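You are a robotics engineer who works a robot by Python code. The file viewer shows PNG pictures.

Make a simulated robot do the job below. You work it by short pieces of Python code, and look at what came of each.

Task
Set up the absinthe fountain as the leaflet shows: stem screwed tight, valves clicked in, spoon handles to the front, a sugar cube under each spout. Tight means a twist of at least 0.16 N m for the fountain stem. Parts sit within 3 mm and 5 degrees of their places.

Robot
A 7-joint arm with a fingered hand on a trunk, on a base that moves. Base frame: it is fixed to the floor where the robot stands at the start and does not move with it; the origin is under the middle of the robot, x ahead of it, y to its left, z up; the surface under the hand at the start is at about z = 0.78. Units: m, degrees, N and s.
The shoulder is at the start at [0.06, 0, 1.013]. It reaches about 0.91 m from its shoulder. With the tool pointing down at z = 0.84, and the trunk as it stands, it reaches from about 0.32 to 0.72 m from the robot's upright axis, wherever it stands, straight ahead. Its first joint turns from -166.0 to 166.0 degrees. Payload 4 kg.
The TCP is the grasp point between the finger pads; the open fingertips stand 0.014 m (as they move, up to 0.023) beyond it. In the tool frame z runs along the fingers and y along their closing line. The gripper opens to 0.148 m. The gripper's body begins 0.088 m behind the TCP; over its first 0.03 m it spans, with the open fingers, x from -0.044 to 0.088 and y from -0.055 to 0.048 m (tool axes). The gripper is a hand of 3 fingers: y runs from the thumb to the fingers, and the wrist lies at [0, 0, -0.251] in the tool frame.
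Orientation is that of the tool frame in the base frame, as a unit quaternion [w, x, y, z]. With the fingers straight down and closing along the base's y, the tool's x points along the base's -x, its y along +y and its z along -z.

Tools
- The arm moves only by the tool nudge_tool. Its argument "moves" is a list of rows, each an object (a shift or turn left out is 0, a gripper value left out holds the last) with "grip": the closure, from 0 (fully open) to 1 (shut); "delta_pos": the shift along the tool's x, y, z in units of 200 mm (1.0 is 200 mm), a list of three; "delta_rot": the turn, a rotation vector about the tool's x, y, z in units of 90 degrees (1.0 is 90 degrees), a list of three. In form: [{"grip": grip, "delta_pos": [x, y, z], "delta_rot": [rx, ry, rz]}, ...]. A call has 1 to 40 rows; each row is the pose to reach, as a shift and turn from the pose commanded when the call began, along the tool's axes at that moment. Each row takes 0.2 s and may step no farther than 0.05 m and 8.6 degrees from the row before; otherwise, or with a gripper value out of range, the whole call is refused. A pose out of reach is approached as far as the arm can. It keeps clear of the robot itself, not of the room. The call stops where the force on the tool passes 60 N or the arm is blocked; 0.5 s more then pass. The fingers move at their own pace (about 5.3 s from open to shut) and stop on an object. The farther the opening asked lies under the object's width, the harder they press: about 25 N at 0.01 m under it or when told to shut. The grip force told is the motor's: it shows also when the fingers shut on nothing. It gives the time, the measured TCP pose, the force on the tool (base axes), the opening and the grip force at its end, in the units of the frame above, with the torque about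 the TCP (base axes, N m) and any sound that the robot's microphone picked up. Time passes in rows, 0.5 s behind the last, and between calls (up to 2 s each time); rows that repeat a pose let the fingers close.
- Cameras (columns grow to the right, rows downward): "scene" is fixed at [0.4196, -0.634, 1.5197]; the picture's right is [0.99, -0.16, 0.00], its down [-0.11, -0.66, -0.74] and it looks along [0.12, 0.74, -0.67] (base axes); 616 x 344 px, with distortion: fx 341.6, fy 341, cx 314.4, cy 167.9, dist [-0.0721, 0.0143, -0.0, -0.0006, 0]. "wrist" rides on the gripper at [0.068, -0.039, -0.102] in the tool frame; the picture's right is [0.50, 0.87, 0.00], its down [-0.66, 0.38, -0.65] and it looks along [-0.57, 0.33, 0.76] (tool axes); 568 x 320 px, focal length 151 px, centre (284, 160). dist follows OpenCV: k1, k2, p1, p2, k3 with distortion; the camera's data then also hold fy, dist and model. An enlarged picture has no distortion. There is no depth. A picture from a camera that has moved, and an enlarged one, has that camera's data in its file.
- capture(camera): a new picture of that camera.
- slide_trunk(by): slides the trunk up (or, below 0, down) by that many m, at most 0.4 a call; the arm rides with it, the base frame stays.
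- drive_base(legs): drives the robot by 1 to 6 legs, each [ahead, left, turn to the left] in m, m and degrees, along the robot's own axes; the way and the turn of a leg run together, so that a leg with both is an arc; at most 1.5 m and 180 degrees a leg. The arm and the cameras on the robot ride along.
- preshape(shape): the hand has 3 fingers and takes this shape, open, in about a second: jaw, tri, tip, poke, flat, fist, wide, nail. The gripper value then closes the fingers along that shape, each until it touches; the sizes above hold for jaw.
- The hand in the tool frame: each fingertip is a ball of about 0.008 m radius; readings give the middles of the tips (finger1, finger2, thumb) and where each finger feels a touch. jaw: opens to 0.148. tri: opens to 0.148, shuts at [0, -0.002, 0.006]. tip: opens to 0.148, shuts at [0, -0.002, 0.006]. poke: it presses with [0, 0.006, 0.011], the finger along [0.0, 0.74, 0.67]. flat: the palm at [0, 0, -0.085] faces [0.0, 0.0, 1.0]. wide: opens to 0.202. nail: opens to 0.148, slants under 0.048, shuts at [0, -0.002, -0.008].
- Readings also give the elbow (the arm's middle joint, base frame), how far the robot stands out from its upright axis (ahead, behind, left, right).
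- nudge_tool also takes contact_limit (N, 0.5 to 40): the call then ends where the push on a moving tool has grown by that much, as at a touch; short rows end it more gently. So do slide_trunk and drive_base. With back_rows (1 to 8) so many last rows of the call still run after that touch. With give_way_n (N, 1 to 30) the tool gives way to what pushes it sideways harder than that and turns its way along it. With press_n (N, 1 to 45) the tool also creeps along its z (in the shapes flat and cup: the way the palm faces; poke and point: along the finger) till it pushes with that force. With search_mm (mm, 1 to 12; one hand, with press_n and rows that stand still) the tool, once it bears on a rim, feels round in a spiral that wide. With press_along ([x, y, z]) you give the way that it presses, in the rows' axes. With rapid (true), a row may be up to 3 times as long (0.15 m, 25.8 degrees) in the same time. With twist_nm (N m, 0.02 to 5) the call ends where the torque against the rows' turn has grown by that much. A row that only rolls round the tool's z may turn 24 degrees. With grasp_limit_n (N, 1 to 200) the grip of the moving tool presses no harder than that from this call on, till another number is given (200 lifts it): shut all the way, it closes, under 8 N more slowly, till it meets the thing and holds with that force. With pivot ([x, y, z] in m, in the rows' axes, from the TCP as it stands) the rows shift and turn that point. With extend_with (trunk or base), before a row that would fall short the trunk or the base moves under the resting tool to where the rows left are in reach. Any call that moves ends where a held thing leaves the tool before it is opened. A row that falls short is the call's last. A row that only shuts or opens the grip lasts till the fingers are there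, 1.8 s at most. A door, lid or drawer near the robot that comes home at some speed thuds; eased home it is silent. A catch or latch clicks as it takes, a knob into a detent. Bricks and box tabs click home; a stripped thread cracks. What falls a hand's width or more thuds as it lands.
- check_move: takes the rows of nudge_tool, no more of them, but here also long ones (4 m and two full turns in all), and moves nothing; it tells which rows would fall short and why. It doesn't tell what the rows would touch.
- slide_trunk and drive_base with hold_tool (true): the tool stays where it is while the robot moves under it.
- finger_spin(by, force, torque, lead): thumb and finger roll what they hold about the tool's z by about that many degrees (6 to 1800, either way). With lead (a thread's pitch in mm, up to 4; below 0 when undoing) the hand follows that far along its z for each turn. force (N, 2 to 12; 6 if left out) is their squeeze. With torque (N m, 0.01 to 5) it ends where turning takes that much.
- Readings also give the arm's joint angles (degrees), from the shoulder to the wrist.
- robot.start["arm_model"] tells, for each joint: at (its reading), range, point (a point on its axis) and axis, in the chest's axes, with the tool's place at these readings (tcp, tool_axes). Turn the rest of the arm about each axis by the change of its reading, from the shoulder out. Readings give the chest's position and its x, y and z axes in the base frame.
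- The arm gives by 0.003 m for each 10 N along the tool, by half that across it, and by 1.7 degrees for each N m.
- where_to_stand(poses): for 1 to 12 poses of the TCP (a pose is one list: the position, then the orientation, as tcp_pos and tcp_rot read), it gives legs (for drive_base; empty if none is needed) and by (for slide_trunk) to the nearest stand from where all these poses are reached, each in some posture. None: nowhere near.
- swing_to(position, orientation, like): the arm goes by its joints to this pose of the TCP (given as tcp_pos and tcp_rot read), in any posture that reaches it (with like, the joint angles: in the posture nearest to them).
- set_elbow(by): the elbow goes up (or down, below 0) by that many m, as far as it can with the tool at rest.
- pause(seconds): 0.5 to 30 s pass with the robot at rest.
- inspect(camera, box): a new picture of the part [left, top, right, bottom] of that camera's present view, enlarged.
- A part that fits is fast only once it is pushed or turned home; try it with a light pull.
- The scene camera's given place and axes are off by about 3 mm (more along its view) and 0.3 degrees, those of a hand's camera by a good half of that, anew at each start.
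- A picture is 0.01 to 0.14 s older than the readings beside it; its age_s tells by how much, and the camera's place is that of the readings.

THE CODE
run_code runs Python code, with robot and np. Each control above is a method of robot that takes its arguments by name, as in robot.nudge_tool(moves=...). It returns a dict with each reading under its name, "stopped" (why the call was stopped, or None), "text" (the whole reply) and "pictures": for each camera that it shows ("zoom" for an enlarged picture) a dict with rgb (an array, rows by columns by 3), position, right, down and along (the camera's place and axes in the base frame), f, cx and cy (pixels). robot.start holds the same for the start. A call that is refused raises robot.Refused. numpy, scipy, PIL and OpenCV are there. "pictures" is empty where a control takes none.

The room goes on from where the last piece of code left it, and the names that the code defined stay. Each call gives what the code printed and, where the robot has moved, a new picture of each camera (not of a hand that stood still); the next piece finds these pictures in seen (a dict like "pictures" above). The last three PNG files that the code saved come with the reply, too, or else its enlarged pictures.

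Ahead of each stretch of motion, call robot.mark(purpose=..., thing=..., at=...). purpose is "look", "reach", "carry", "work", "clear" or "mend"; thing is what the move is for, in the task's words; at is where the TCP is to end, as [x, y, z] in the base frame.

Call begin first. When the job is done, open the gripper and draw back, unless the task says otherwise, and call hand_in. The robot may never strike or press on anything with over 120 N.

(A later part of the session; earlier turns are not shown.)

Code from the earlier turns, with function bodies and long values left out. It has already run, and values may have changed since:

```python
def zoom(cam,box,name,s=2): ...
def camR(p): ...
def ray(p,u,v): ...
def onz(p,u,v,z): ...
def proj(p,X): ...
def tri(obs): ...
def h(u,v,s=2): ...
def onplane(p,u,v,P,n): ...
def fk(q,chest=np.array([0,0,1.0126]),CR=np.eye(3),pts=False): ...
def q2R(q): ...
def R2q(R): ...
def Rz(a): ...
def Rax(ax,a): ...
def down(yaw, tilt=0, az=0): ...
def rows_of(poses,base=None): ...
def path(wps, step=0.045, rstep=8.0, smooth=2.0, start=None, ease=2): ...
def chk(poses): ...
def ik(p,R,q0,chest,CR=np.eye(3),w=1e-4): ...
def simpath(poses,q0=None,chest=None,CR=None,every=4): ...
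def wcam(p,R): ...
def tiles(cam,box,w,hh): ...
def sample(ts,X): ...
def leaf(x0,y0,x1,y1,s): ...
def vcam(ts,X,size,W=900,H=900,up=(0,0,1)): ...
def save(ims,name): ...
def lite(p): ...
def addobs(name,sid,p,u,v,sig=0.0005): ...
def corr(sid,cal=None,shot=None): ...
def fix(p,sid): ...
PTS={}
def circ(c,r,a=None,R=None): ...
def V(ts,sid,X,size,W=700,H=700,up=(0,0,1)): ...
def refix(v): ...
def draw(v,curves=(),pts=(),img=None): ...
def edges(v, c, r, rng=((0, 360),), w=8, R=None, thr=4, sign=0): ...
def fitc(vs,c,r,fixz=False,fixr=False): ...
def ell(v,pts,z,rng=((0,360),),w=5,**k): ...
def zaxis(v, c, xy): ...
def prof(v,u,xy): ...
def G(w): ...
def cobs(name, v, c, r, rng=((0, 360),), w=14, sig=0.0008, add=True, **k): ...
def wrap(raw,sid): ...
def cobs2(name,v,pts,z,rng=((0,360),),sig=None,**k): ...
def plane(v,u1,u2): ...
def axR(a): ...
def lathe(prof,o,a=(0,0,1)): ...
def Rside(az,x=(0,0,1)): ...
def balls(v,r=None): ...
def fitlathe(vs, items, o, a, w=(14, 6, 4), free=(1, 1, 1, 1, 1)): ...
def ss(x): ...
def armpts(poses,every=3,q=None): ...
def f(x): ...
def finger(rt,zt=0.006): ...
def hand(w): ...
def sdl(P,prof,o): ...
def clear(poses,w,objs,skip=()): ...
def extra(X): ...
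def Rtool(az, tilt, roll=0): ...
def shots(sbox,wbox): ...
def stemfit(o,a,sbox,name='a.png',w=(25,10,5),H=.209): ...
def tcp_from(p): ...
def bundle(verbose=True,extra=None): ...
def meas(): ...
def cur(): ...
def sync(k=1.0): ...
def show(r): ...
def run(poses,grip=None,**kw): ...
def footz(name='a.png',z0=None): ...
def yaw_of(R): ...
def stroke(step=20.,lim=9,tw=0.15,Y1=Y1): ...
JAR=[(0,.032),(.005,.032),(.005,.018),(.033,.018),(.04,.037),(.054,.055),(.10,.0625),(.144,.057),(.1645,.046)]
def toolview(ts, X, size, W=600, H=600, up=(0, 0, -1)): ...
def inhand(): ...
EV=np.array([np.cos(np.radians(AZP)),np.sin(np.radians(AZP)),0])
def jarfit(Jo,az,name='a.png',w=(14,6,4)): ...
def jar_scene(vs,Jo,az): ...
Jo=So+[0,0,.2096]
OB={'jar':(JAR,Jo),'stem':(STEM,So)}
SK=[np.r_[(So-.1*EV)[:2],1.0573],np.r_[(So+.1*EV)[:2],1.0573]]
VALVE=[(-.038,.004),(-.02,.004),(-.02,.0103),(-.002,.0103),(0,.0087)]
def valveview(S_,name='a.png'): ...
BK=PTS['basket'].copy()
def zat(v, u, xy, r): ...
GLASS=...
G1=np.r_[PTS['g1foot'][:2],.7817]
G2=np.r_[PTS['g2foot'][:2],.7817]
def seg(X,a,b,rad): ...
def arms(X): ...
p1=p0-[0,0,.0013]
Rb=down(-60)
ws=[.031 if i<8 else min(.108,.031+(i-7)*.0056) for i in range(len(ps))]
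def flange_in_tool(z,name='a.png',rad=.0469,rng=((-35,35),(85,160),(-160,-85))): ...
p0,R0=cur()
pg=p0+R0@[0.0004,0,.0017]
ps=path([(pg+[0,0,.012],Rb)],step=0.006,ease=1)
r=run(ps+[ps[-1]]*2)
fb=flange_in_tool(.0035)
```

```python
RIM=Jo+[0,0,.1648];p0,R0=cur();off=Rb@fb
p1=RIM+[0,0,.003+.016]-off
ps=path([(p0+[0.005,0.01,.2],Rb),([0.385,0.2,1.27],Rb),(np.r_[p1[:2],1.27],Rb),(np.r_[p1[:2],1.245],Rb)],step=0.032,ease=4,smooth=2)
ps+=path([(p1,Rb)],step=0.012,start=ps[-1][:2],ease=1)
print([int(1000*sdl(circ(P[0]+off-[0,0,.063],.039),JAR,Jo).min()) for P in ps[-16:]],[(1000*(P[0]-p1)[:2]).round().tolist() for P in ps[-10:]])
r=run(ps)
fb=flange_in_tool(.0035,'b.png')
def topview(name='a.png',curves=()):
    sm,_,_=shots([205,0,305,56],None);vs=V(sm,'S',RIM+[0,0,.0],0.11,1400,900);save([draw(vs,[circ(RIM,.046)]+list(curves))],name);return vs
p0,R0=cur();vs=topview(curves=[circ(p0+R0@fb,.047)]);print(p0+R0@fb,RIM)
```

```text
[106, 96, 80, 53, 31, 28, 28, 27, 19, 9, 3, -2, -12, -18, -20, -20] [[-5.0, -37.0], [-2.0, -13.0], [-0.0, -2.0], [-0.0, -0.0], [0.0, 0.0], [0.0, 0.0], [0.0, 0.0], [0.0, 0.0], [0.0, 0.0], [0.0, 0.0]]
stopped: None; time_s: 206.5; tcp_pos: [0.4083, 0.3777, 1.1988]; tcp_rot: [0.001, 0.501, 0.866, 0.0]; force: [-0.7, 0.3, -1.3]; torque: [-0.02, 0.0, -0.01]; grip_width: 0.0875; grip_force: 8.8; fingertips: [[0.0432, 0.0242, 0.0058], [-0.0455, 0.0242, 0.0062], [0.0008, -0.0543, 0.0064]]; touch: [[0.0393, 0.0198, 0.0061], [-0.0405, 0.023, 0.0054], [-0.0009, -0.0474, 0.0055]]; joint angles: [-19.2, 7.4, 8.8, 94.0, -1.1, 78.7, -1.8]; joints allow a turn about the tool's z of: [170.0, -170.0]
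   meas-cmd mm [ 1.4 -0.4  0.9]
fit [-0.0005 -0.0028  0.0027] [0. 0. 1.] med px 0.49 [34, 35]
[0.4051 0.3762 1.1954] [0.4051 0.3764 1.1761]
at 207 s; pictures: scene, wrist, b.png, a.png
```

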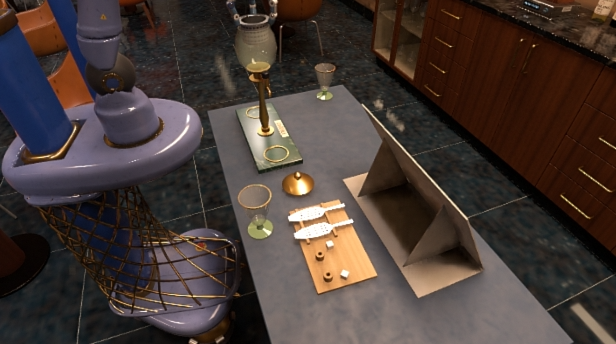

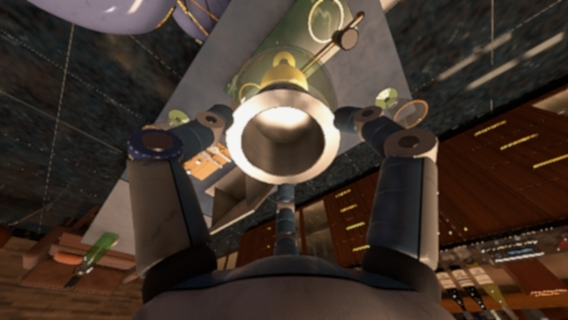

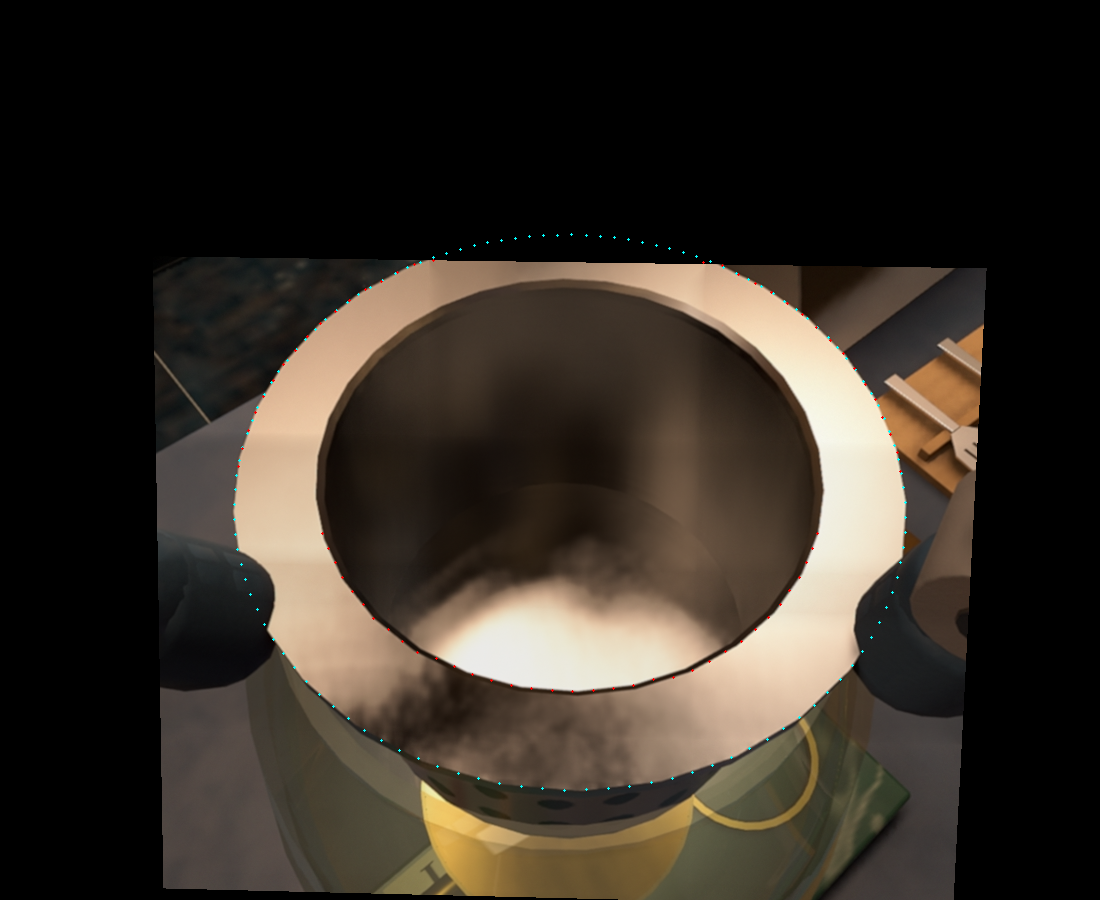

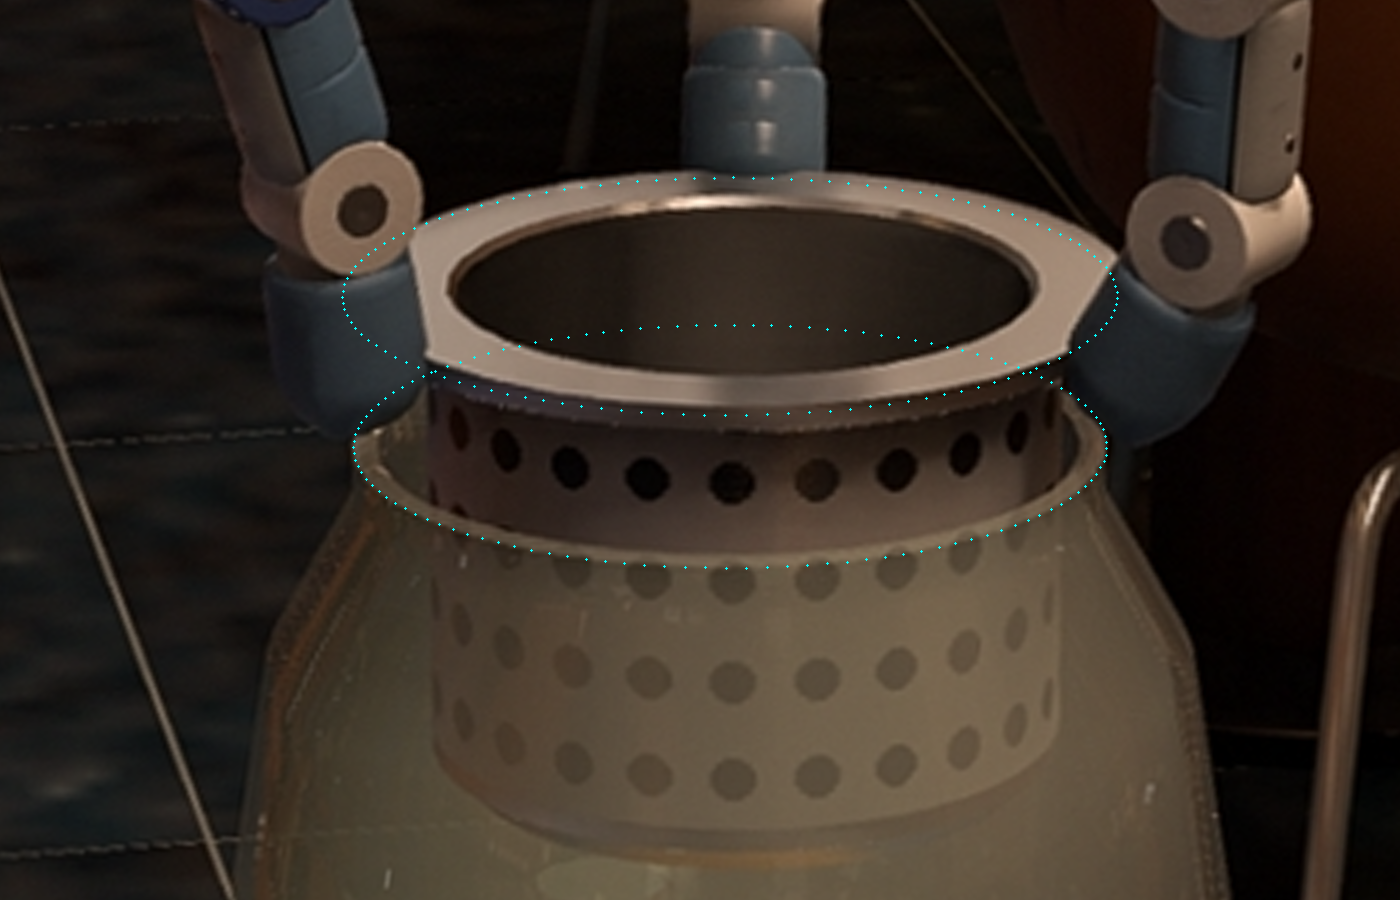

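```python
def jar_in_tool(name='b.png'):
    p0,R0=cur();_,Rm=meas();sm,wm,sid=shots(None,[238,10,380,110]);ims=[];out=[]
    for n,X,rad,rng,sz in(('floor',Jo+[0,0,.0396],.0369,((-85,85),),.12),('valve',SK[1]+[0,0,.0215],.009,((0,360),),.05),('rim',RIM,.046,((-40,40),),.12)):
        c=R0.T@(X-p0);v=toolview(wm,c,sz,600,600)
        for ww in((14,7,4) if n!='rim' else(6,3)): E=edges(v,c,rad,rng,ww,thr=1);c,_,e=fitc([(v,E)],c,rad,fixr=True,fixz=True)
        ims.append(draw(v,[circ(c,rad)],E));out.append(X-Rm@c);print(n,'gives tcp',X-Rm@c,round(e,2))
    save(ims,name);return out
tc=jar_in_tool();print(cur()[0],meas()[0])
```

```text
floor gives tcp [0.4093 0.3763 1.1981] 0.06
valve gives tcp [0.408  0.3767 1.1982] 0.09
rim gives tcp [0.4073 0.3785 1.1981] 0.13
[0.4073 0.378  1.1981] [0.4083 0.3777 1.1988]
at 207 s; pictures: b.png
```

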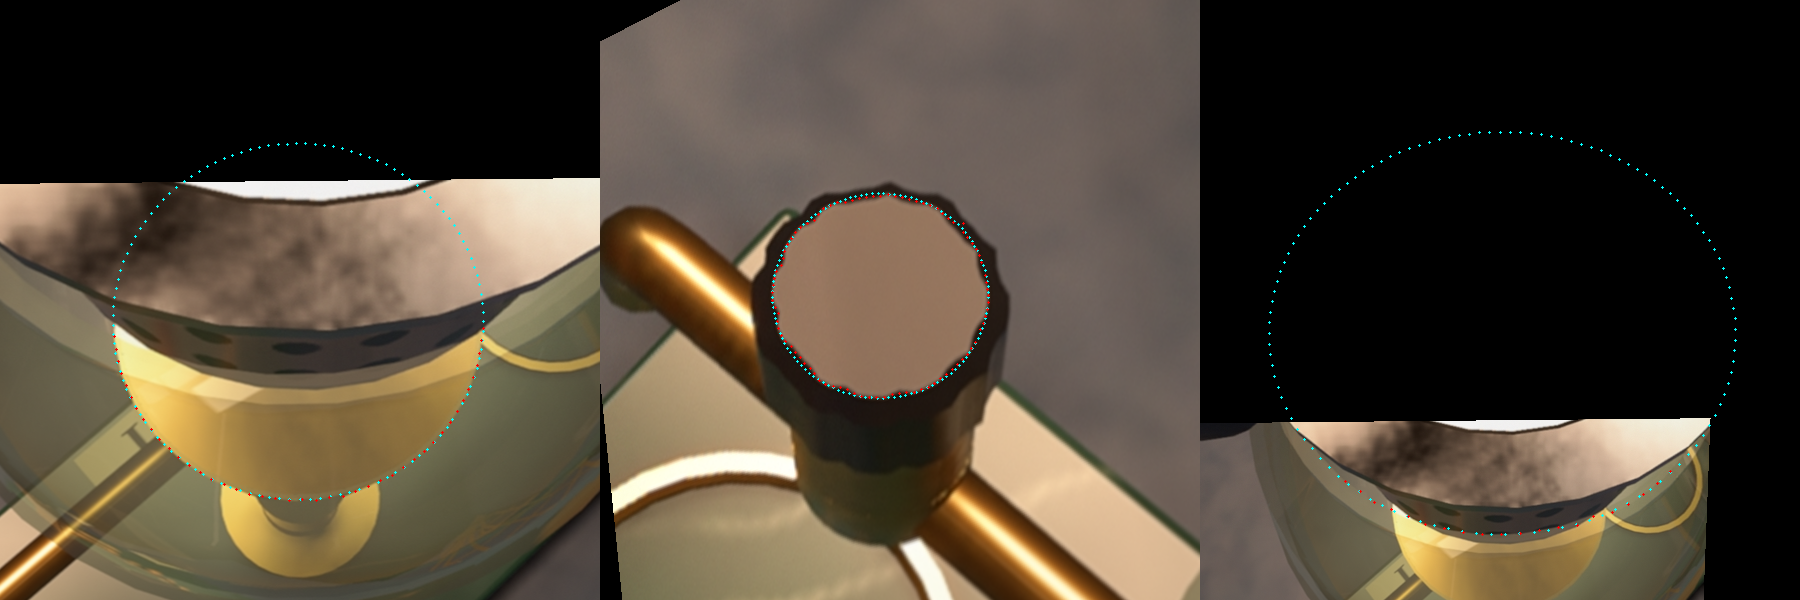

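```python
p0,R0=cur();p1=p0+[-.0014,.0012,-.004]
r=run([[p1,R0]]+path([(p1-[0,0,.0145],R0)],step=0.0015,start=(p1,R0),ease=0),contact_limit=2.5)
vs=topview(curves=[circ(RIM+[0,0,.003],.047)])
```

```text
stopped: stopped in row 11: the force on the tool changed by as much as was asked; the commanded pose now lies on the row's line, as far along as the tool got; time_s: 209.6; tcp_pos: [0.4062, 0.3784, 1.1813]; tcp_rot: [-0.001, 0.499, 0.867, -0.001]; force: [-0.9, 0.0, 1.1]; torque: [-0.02, 0.04, 0.02]; grip_width: 0.0879; grip_force: 8.5; fingertips: [[0.0432, 0.0242, 0.0058], [-0.0455, 0.0242, 0.0062], [0.0008, -0.0543, 0.0064]]; touch: [[0.0378, 0.0211, 0.0062], [-0.04, 0.0226, 0.0056], [-0.001, -0.048, 0.0057]]; joint angles: [-19.3, 7.6, 8.9, 96.9, -1.2, 75.6, -1.5]; joints allow a turn about the tool's z of: [170.0, -170.0]
   meas-cmd mm [ 0.3 -0.8  1.7]
at 210 s; pictures: scene, wrist, a.png
```

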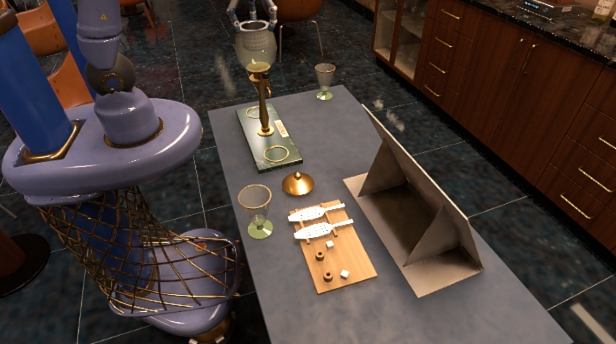

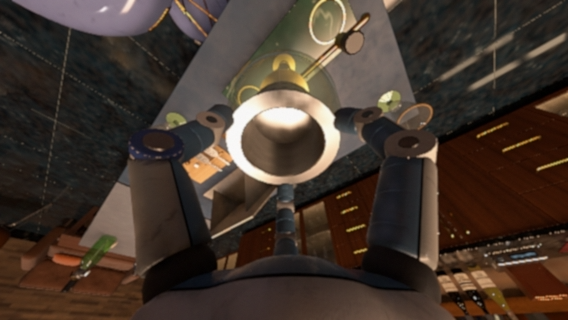

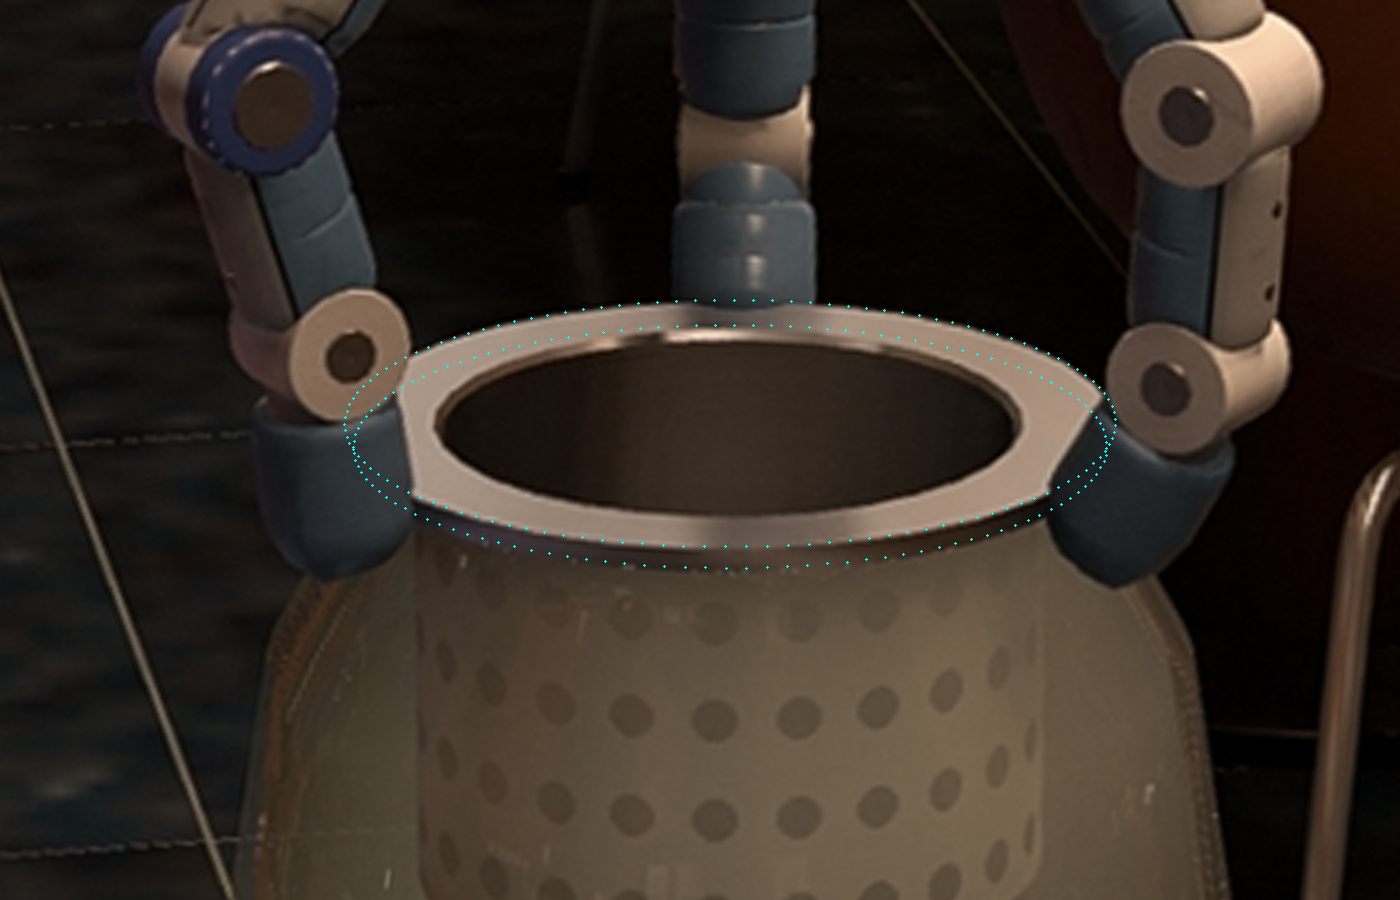

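```python
p0,R0=cur();LD=PTS['lid'].copy()
robot.mark(purpose='clear',thing='basket',at=(p0+[0,0,.04]).tolist())
ps=path([(p0+[0,0,.05],R0),([0.45,0.21,1.21],Rb),([LD[0],LD[1]+.01,1.02],Rb),(np.r_[LD[:2],0.865],Rb)],step=0.038,smooth=1.6,ease=3)
ws=[.106 if i<6 else max(.036,.106-(i-5)*.0056) for i in range(len(ps))];clear(ps,ws,OB)
ps[5][2]=G(.036)
r=run([[p0,R0,G(0.108)]]+ps[:3])
vs=topview(curves=[circ(RIM+[0,0,.003],.047)])
p_,R_=cur();c=R_.T@(RIM+[0,0,.003]-p_)
sm,wm,sid=shots(None,[215,30,380,170]);v=V(wm,sid,RIM-[0,0,.02],.17,900,900,up=(0,1,0))
c1,_,E1=cobs('flange',v,RIM+[0,0,.003],.0469,((-40,40),(80,280)),w=14,add=False);c2,_,E2=cobs('valve',v,SK[1]+[0,0,.0215],.009,w=10,add=False);c3,_,E3=cobs('floor',v,Jo+[0,0,.0396],.0369,((-60,60),),w=10,add=False)
save([draw(v,[],np.r_[E1,E2,E3])],'b.png')
robot.mark(purpose='reach',thing='lid',at=[LD[0],LD[1],0.829])
r=run(ps[3:])
def lid_in_tool(z,name='c.png',free=(1,1,1,0,0)):
    sm,wm,sid=shots(None,[215,60,353,170]);v=toolview(wm,[0,0,z],.14,1000,900);c=np.array([0,0,z]);rng=((-55,55),(115,160),(-160,-115))
    o,a,EE=fitlathe([v],[(0,0,.0489,rng)],c,[0,0,1],w=(20,8),free=(1,1,0,0,0));o,a,EE=fitlathe([v],[(0,0,.0489,rng)],o,a,w=(8,4),free=free)
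    save([draw(v,[circ(o,.0489,R=axR(a)),circ(o-a*.037,.011)],EE[0])],name);return o,a
fl,_=lid_in_tool(.073);print(cur()[0]+cur()[1]@fl,LD)
```

```text
clearance jar (0.0079, 0, 'tip2')
stopped: None; time_s: 212.1; tcp_pos: [0.408, 0.3705, 1.2266]; tcp_rot: [-0.001, 0.5, 0.866, 0.0]; force: [0.4, -0.1, 0.4]; torque: [0.01, 0.02, 0.0]; grip_width: 0.1059; grip_force: 0.0; fingertips: [[0.0536, 0.0307, 0.0069], [-0.0526, 0.0302, 0.0065], [-0.0002, -0.0621, 0.0059]]; joint angles: [-18.5, 6.7, 8.5, 89.9, -0.9, 83.4, -2.9]; joints allow a turn about the tool's z of: [170.0, -170.0]
   meas-cmd mm [-0.2 -0.2 -1.6]
flange W39 [0.4053 0.3765 1.1791] 0.04691 0.05 70
valve W39 [0.3864 0.4756 1.0788] 0.00914 0.159 31
floor W39 [0.4051 0.3772 1.0509] 0.03674 0.059 26
stopped: None; time_s: 215.7; tcp_pos: [0.4868, 0.1066, 0.864]; tcp_rot: [0.001, 0.503, 0.864, 0.002]; force: [-0.1, -0.3, -0.3]; torque: [-0.03, -0.01, 0.02]; grip_width: 0.0353; grip_force: 0.1; fingertips: [[0.0219, 0.0133, 0.0055], [-0.0229, 0.0128, 0.0064], [-0.0006, -0.0269, 0.0062]]; joint angles: [8.8, 41.5, -3.3, 108.4, 4.9, 30.0, -45.0]; joints allow a turn about the tool's z of: [260.0, -180.0]
   meas-cmd mm [ 0.4  1.  -1. ]
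fit [-0.0005 -0.0001  0.073 ] [0. 0. 1.] med px 0.46 [41]
fit [-0.0005 -0.0002  0.0728] [0. 0. 1.] med px 0.27 [40]
[0.4867 0.1054 0.7919] [0.4864 0.1056 0.792 ]
at 216 s; pictures: scene, wrist, a.png, b.png, c.png
```

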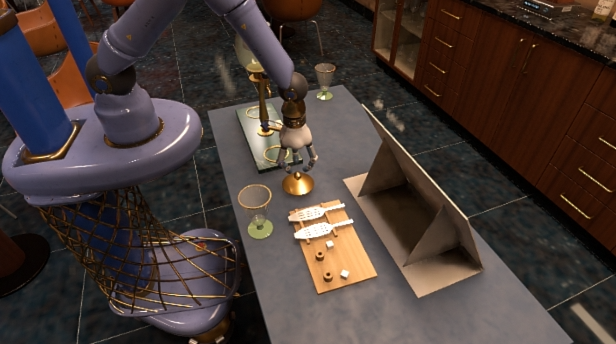

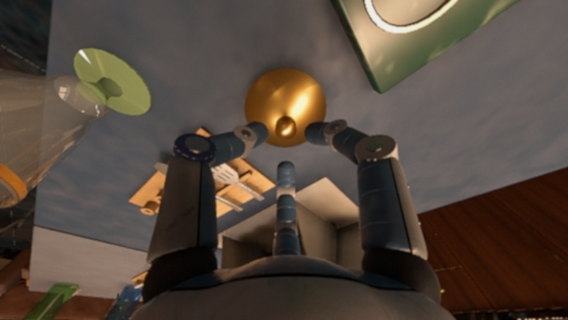

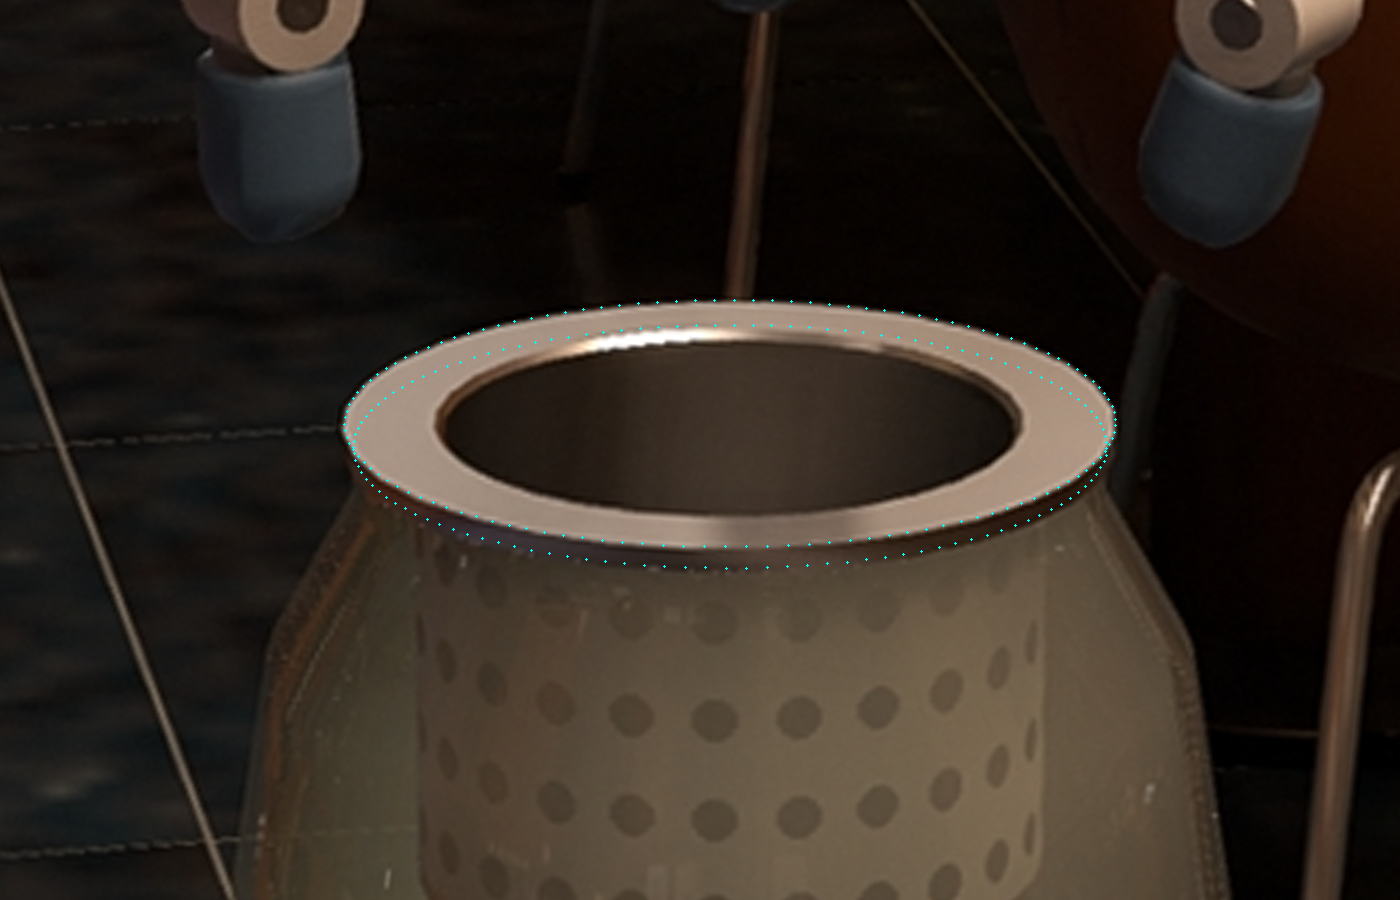

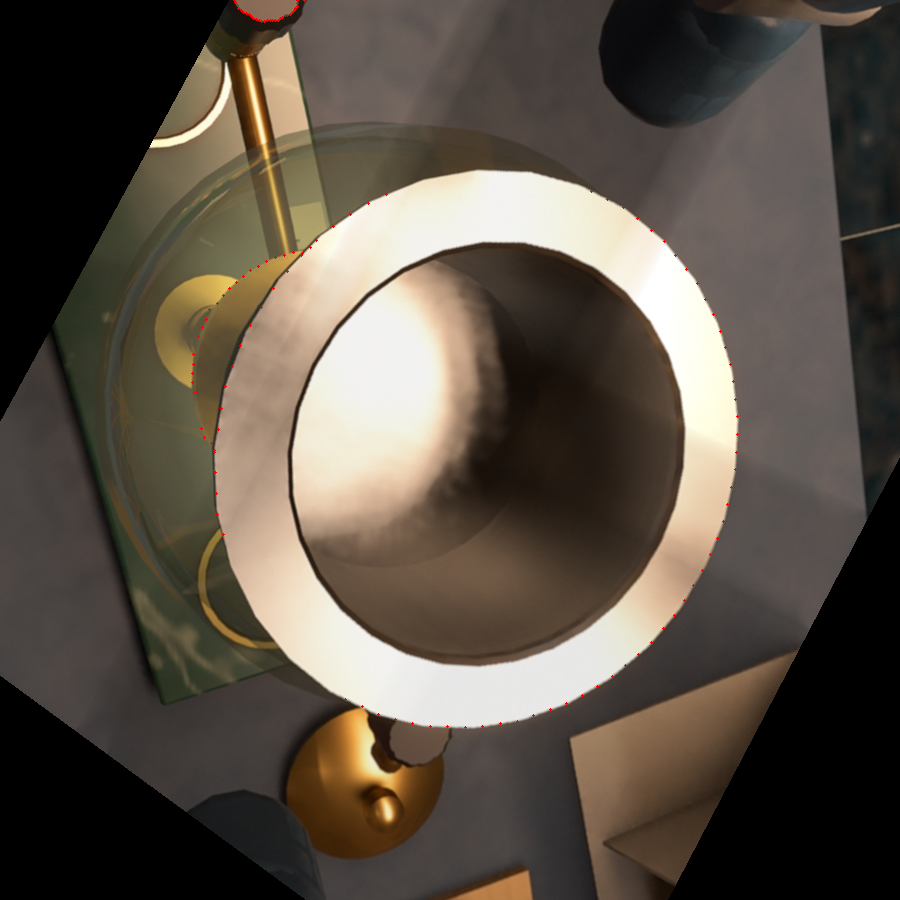

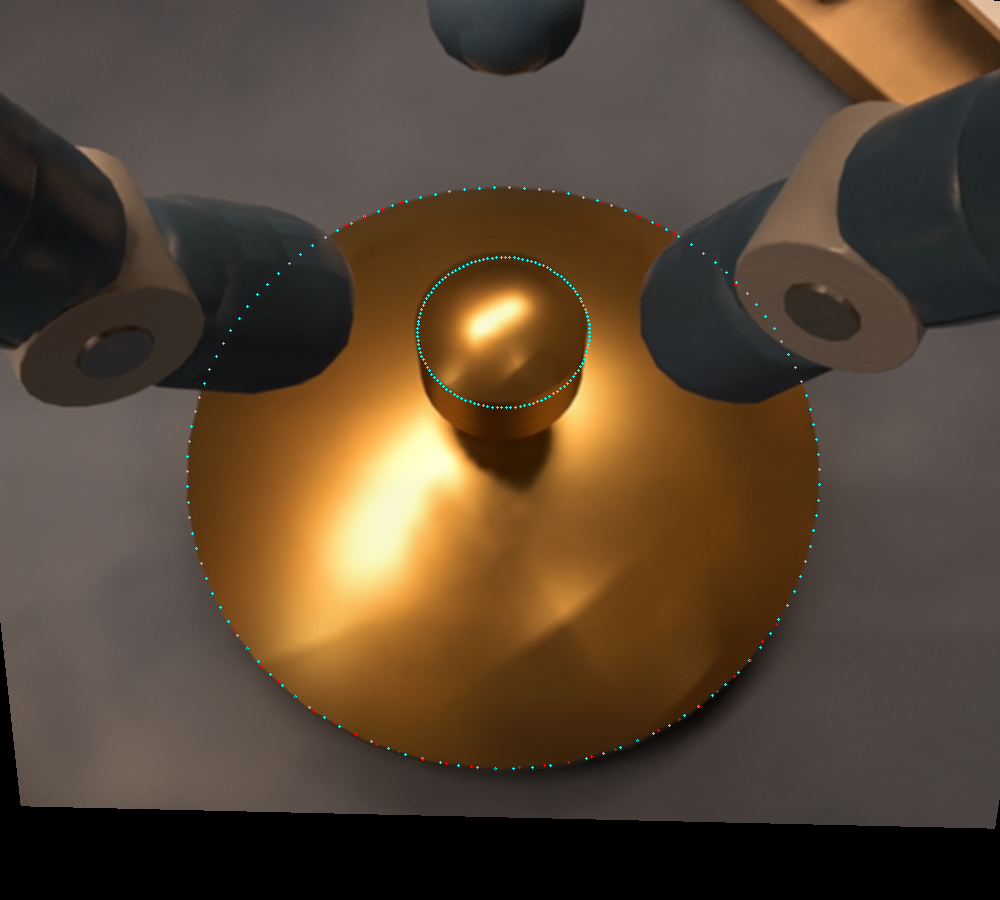

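```python
pg=np.array([0.4865,0.1055,0.8288]);ps=path([(pg,Rb)],step=0.016);ps[0][2]=G(.031)
r=run(ps+[[pg,Rb,None],[pg,Rb,1.0],[pg,Rb,1.0],[pg,Rb,1.0]],grasp_limit_n=12)
assert r.get('touch') and all(t is not None for t in r['touch'])
robot.mark(purpose='carry',thing='lid',at=(RIM+[0,0,.043]).tolist())
ps=path([(pg+[0,0,.014],Rb)],step=0.007,ease=1);r=run(ps+[ps[-1]]*1)
fl,al=lid_in_tool(.037,free=(1,1,1,1,1))
```

```text
stopped: None; time_s: 218.6; tcp_pos: [0.4878, 0.1053, 0.8284]; tcp_rot: [0.001, 0.503, 0.864, 0.002]; force: [0.2, 0.3, 0.0]; mean force: [-0.18, -0.1, 0.05]; torque: [0.02, 0.03, -0.01]; grip_width: 0.0176; grip_force: 8.1; fingertips: [[0.0148, 0.008, 0.0063], [-0.0143, 0.0075, 0.005], [-0.0006, -0.0147, 0.006]]; touch: [[0.0105, 0.0064, 0.0063], [-0.0099, 0.0061, 0.0052], [-0.0014, -0.0102, 0.0055]]; joint angles: [9.4, 46.6, -2.7, 107.4, 5.1, 25.9, -45.3]; joints allow a turn about the tool's z of: [260.0, -180.0]
   meas-cmd mm [ 1.3 -0.2 -0.4]
stopped: None; time_s: 219.7; tcp_pos: [0.484, 0.1065, 0.8421]; tcp_rot: [0.001, 0.503, 0.864, 0.002]; force: [-0.1, -0.9, -2.6]; torque: [0.02, 0.01, -0.03]; grip_width: 0.018; grip_force: 11.9; fingertips: [[0.0148, 0.008, 0.0063], [-0.0143, 0.0082, 0.0056], [-0.0006, -0.0147, 0.006]]; touch: [[0.0099, 0.0064, 0.006], [-0.0088, 0.0071, 0.0053], [-0.0009, -0.0102, 0.0063]]; joint angles: [9.3, 44.3, -2.8, 108.2, 4.9, 27.4, -45.1]; joints allow a turn about the tool's z of: [260.0, -180.0]
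   meas-cmd mm [-2.5  1.  -0.7]
fit [0.0001 0.0007 0.037 ] [0. 0. 1.] med px 0.51 [41]
fit [0.0002 0.0005 0.036 ] [-0.0045 -0.0114  0.9999] med px 0.3 [42]
at 220 s; pictures: scene, wrist, c.png
```

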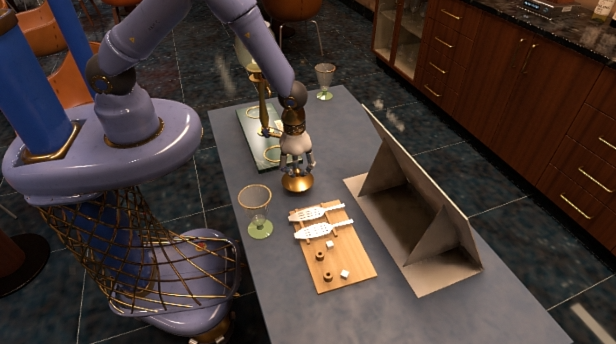

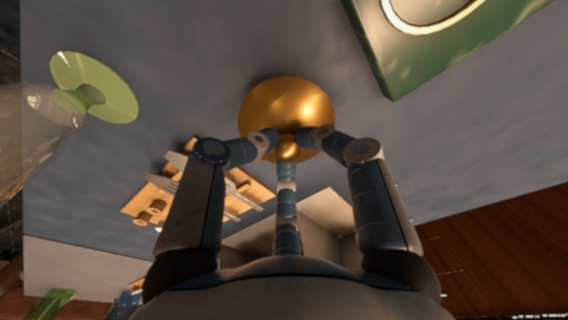

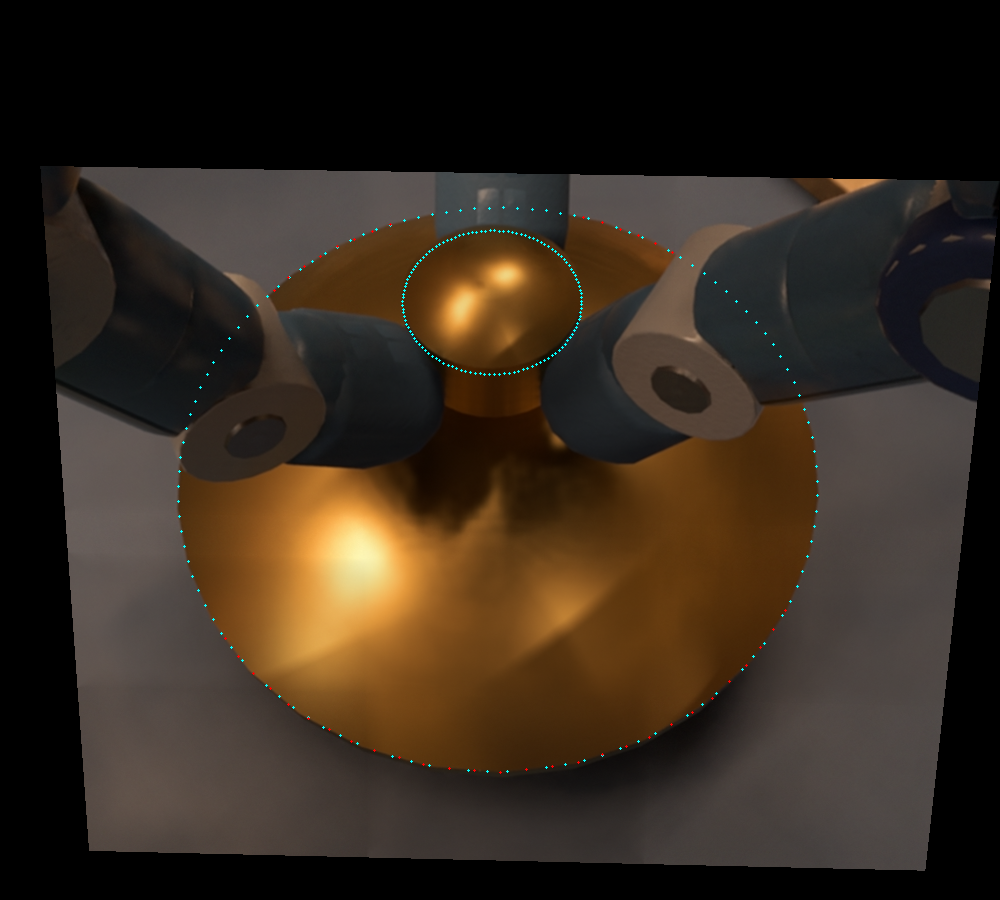

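```python
p0,R0=cur();p1=RIM+[0,0,.003+.047+.006]-Rb@[fl[0],fl[1],0]
ps=path([(p0+[-0.005,0.01,.2],Rb),([0.45,0.21,1.26],Rb),(np.r_[p1[:2],1.262],Rb),(p1,Rb)],step=0.032,ease=4,smooth=2)
print([min(int(1000*sdl(circ(P[0]-[0,0,.047],.049),*OB[k]).min()) for P in ps) for k in('jar','valveN')])
r=run(ps)
fl,al=lid_in_tool(.037)
p0,R0=cur();vs=topview(curves=[circ(p0+R0@fl,.049)]);print(p0+R0@fl,RIM)
tc=jar_in_tool()
```

```text
[9, 70]
stopped: None; time_s: 225.2; tcp_pos: [0.4057, 0.3765, 1.2323]; tcp_rot: [0.0, 0.5, 0.866, 0.001]; force: [-0.5, 0.1, -2.8]; torque: [-0.02, 0.02, 0.01]; grip_width: 0.0184; grip_force: 11.9; fingertips: [[0.0148, 0.008, 0.0063], [-0.0143, 0.0082, 0.0056], [-0.0003, -0.0146, 0.005]]; touch: [[0.0092, 0.0052, 0.0067], [-0.0091, 0.0071, 0.0054], [-0.0003, -0.0096, 0.0051]]; joint angles: [-16.7, 6.6, 11.6, 89.2, -1.2, 84.3, -1.6]; joints allow a turn about the tool's z of: [170.0, -170.0]
   meas-cmd mm [0.9 0.6 0.2]
fit [0.0001 0.0005 0.037 ] [0. 0. 1.] med px 2.23 [43]
fit [ 0.0002 -0.0002  0.0346] [0. 0. 1.] med px 0.54 [42]
[0.4047 0.3762 1.1975] [0.4051 0.3764 1.1761]
floor gives tcp [0.4058 0.3755 1.2321] 0.05
valve gives tcp [0.4045 0.3753 1.232 ] 0.12
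rim gives tcp [0.4055 0.3752 1.2321] 0.13
at 225 s; pictures: scene, wrist, c.png, a.png, b.png
```

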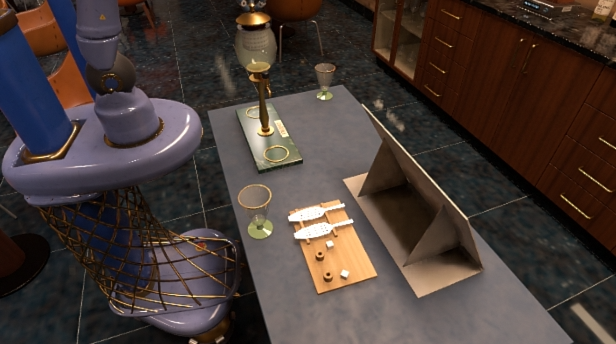

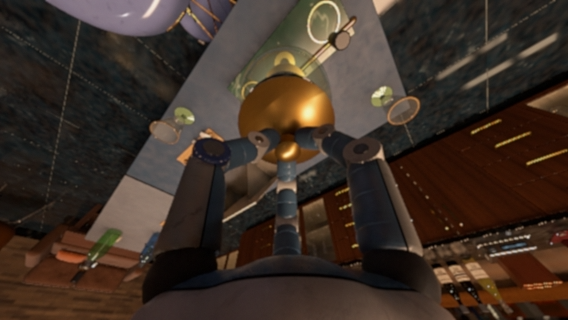

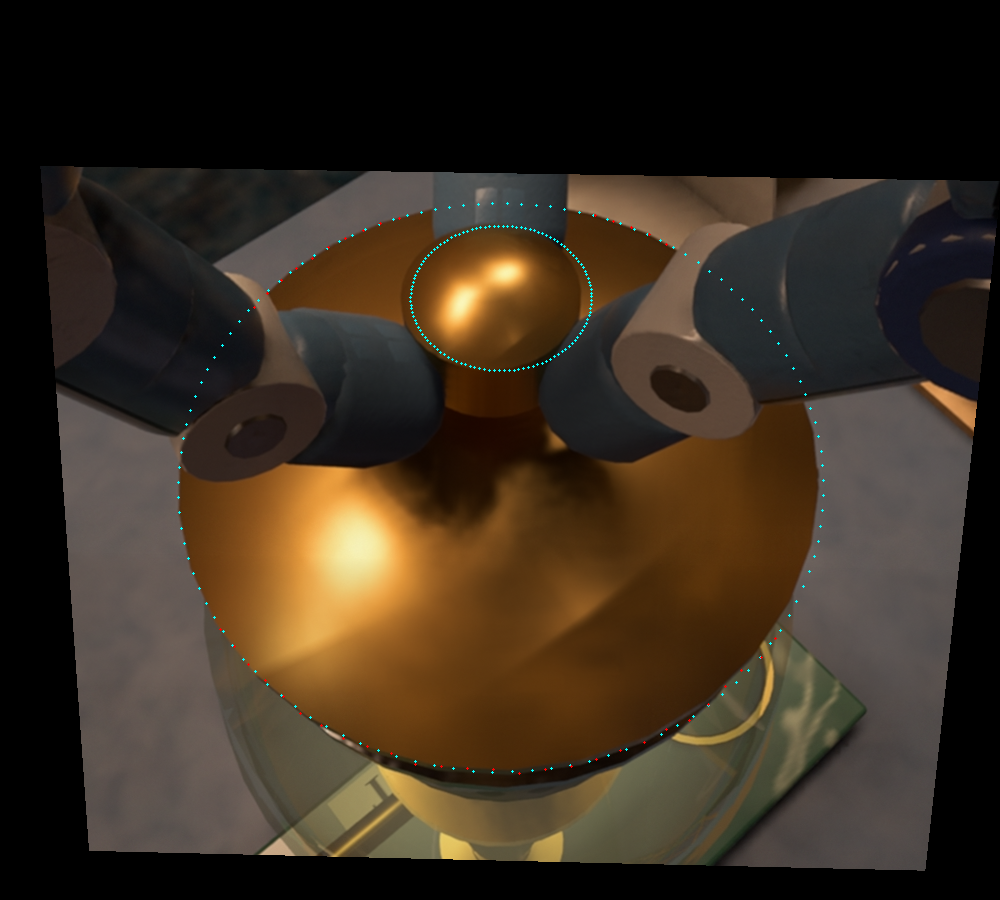

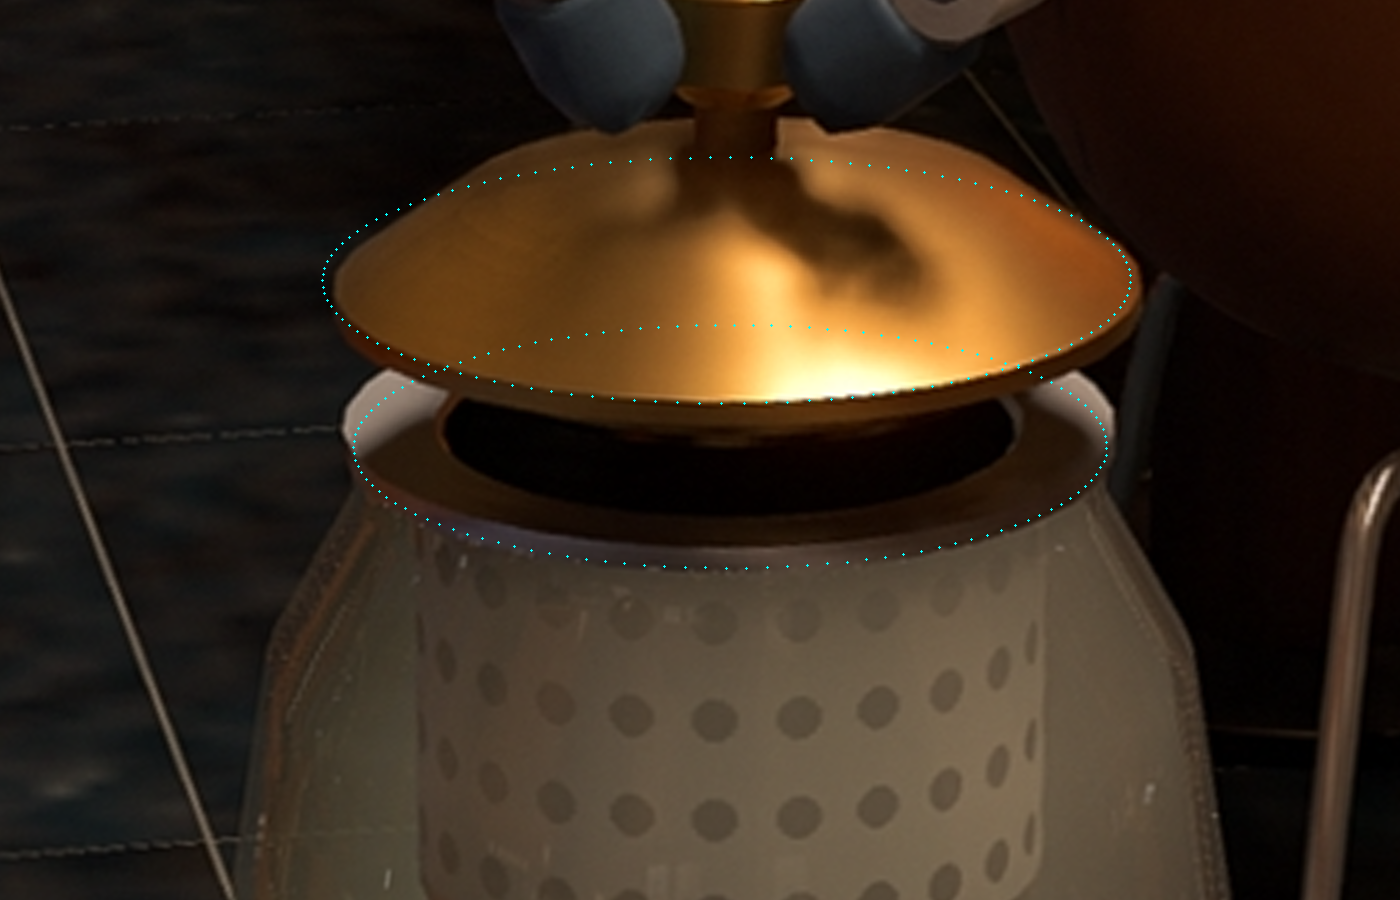

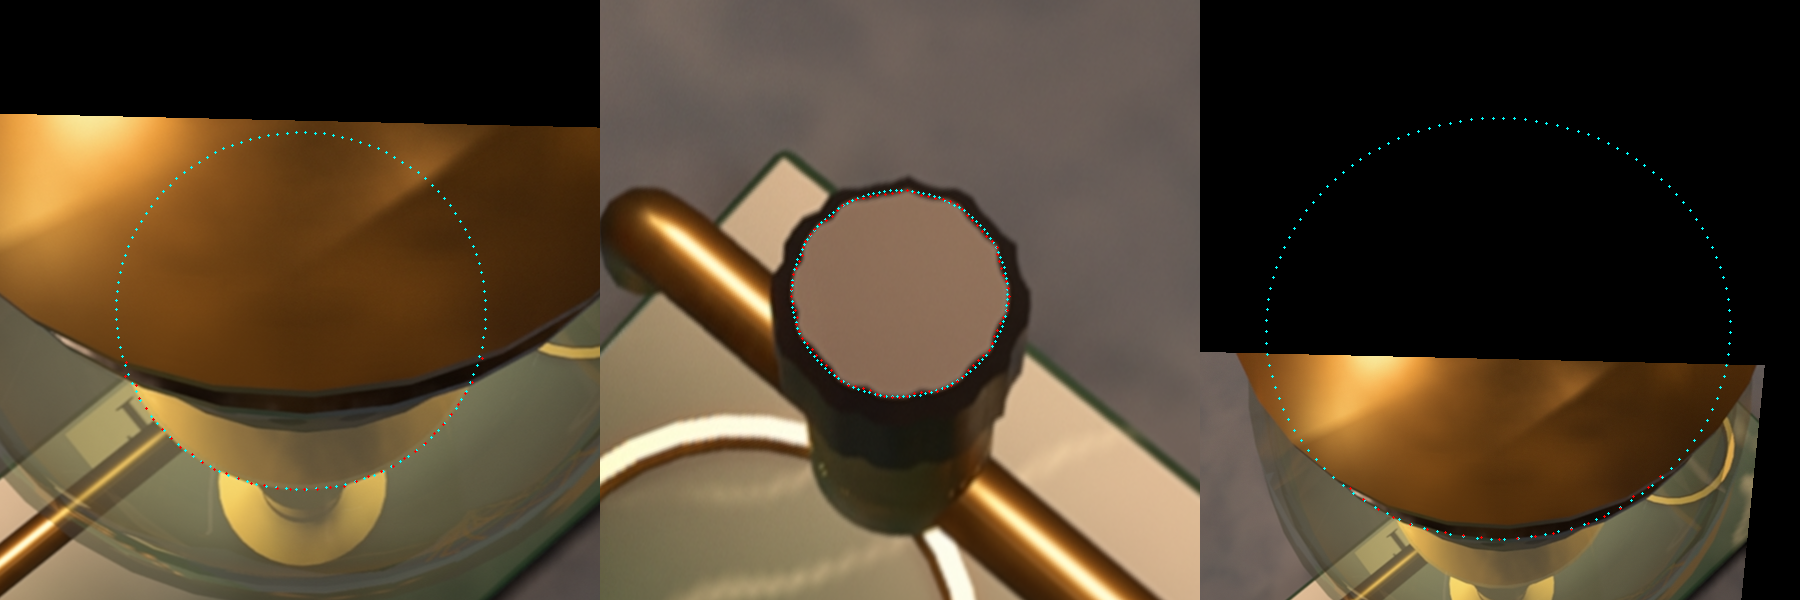

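```python
p0,R0=cur();p1=p0+[-.001,.0005,-.003]
r=run([[p1,R0]]+path([(p1-[0,0,.016],R0)],step=0.0018,start=(p1,R0),ease=0),contact_limit=3)
vs=topview(curves=[circ(RIM+[0,0,.006],.049)])
```

```text
stopped: stopped in row 10: the force on the tool changed by as much as was asked; the commanded pose now lies on the row's line, as far along as the tool got; time_s: 227.7; tcp_pos: [0.4041, 0.3758, 1.2175]; tcp_rot: [0.0, 0.5, 0.866, 0.001]; force: [0.1, 0.3, -0.5]; torque: [-0.01, -0.02, 0.0]; grip_width: 0.0184; grip_force: 12.1; fingertips: [[0.0134, 0.009, 0.0048], [-0.0153, 0.0073, 0.0052], [-0.0003, -0.0146, 0.005]]; touch: [[0.0099, 0.0058, 0.0056], [-0.0099, 0.0068, 0.0055], [-0.0013, -0.0096, 0.0056]]; joint angles: [-16.7, 6.4, 11.6, 92.0, -1.2, 81.5, -1.5]; joints allow a turn about the tool's z of: [170.0, -170.0]
   meas-cmd mm [ 0.1 -0.8  4.4]
at 228 s; pictures: scene, wrist, a.png
```

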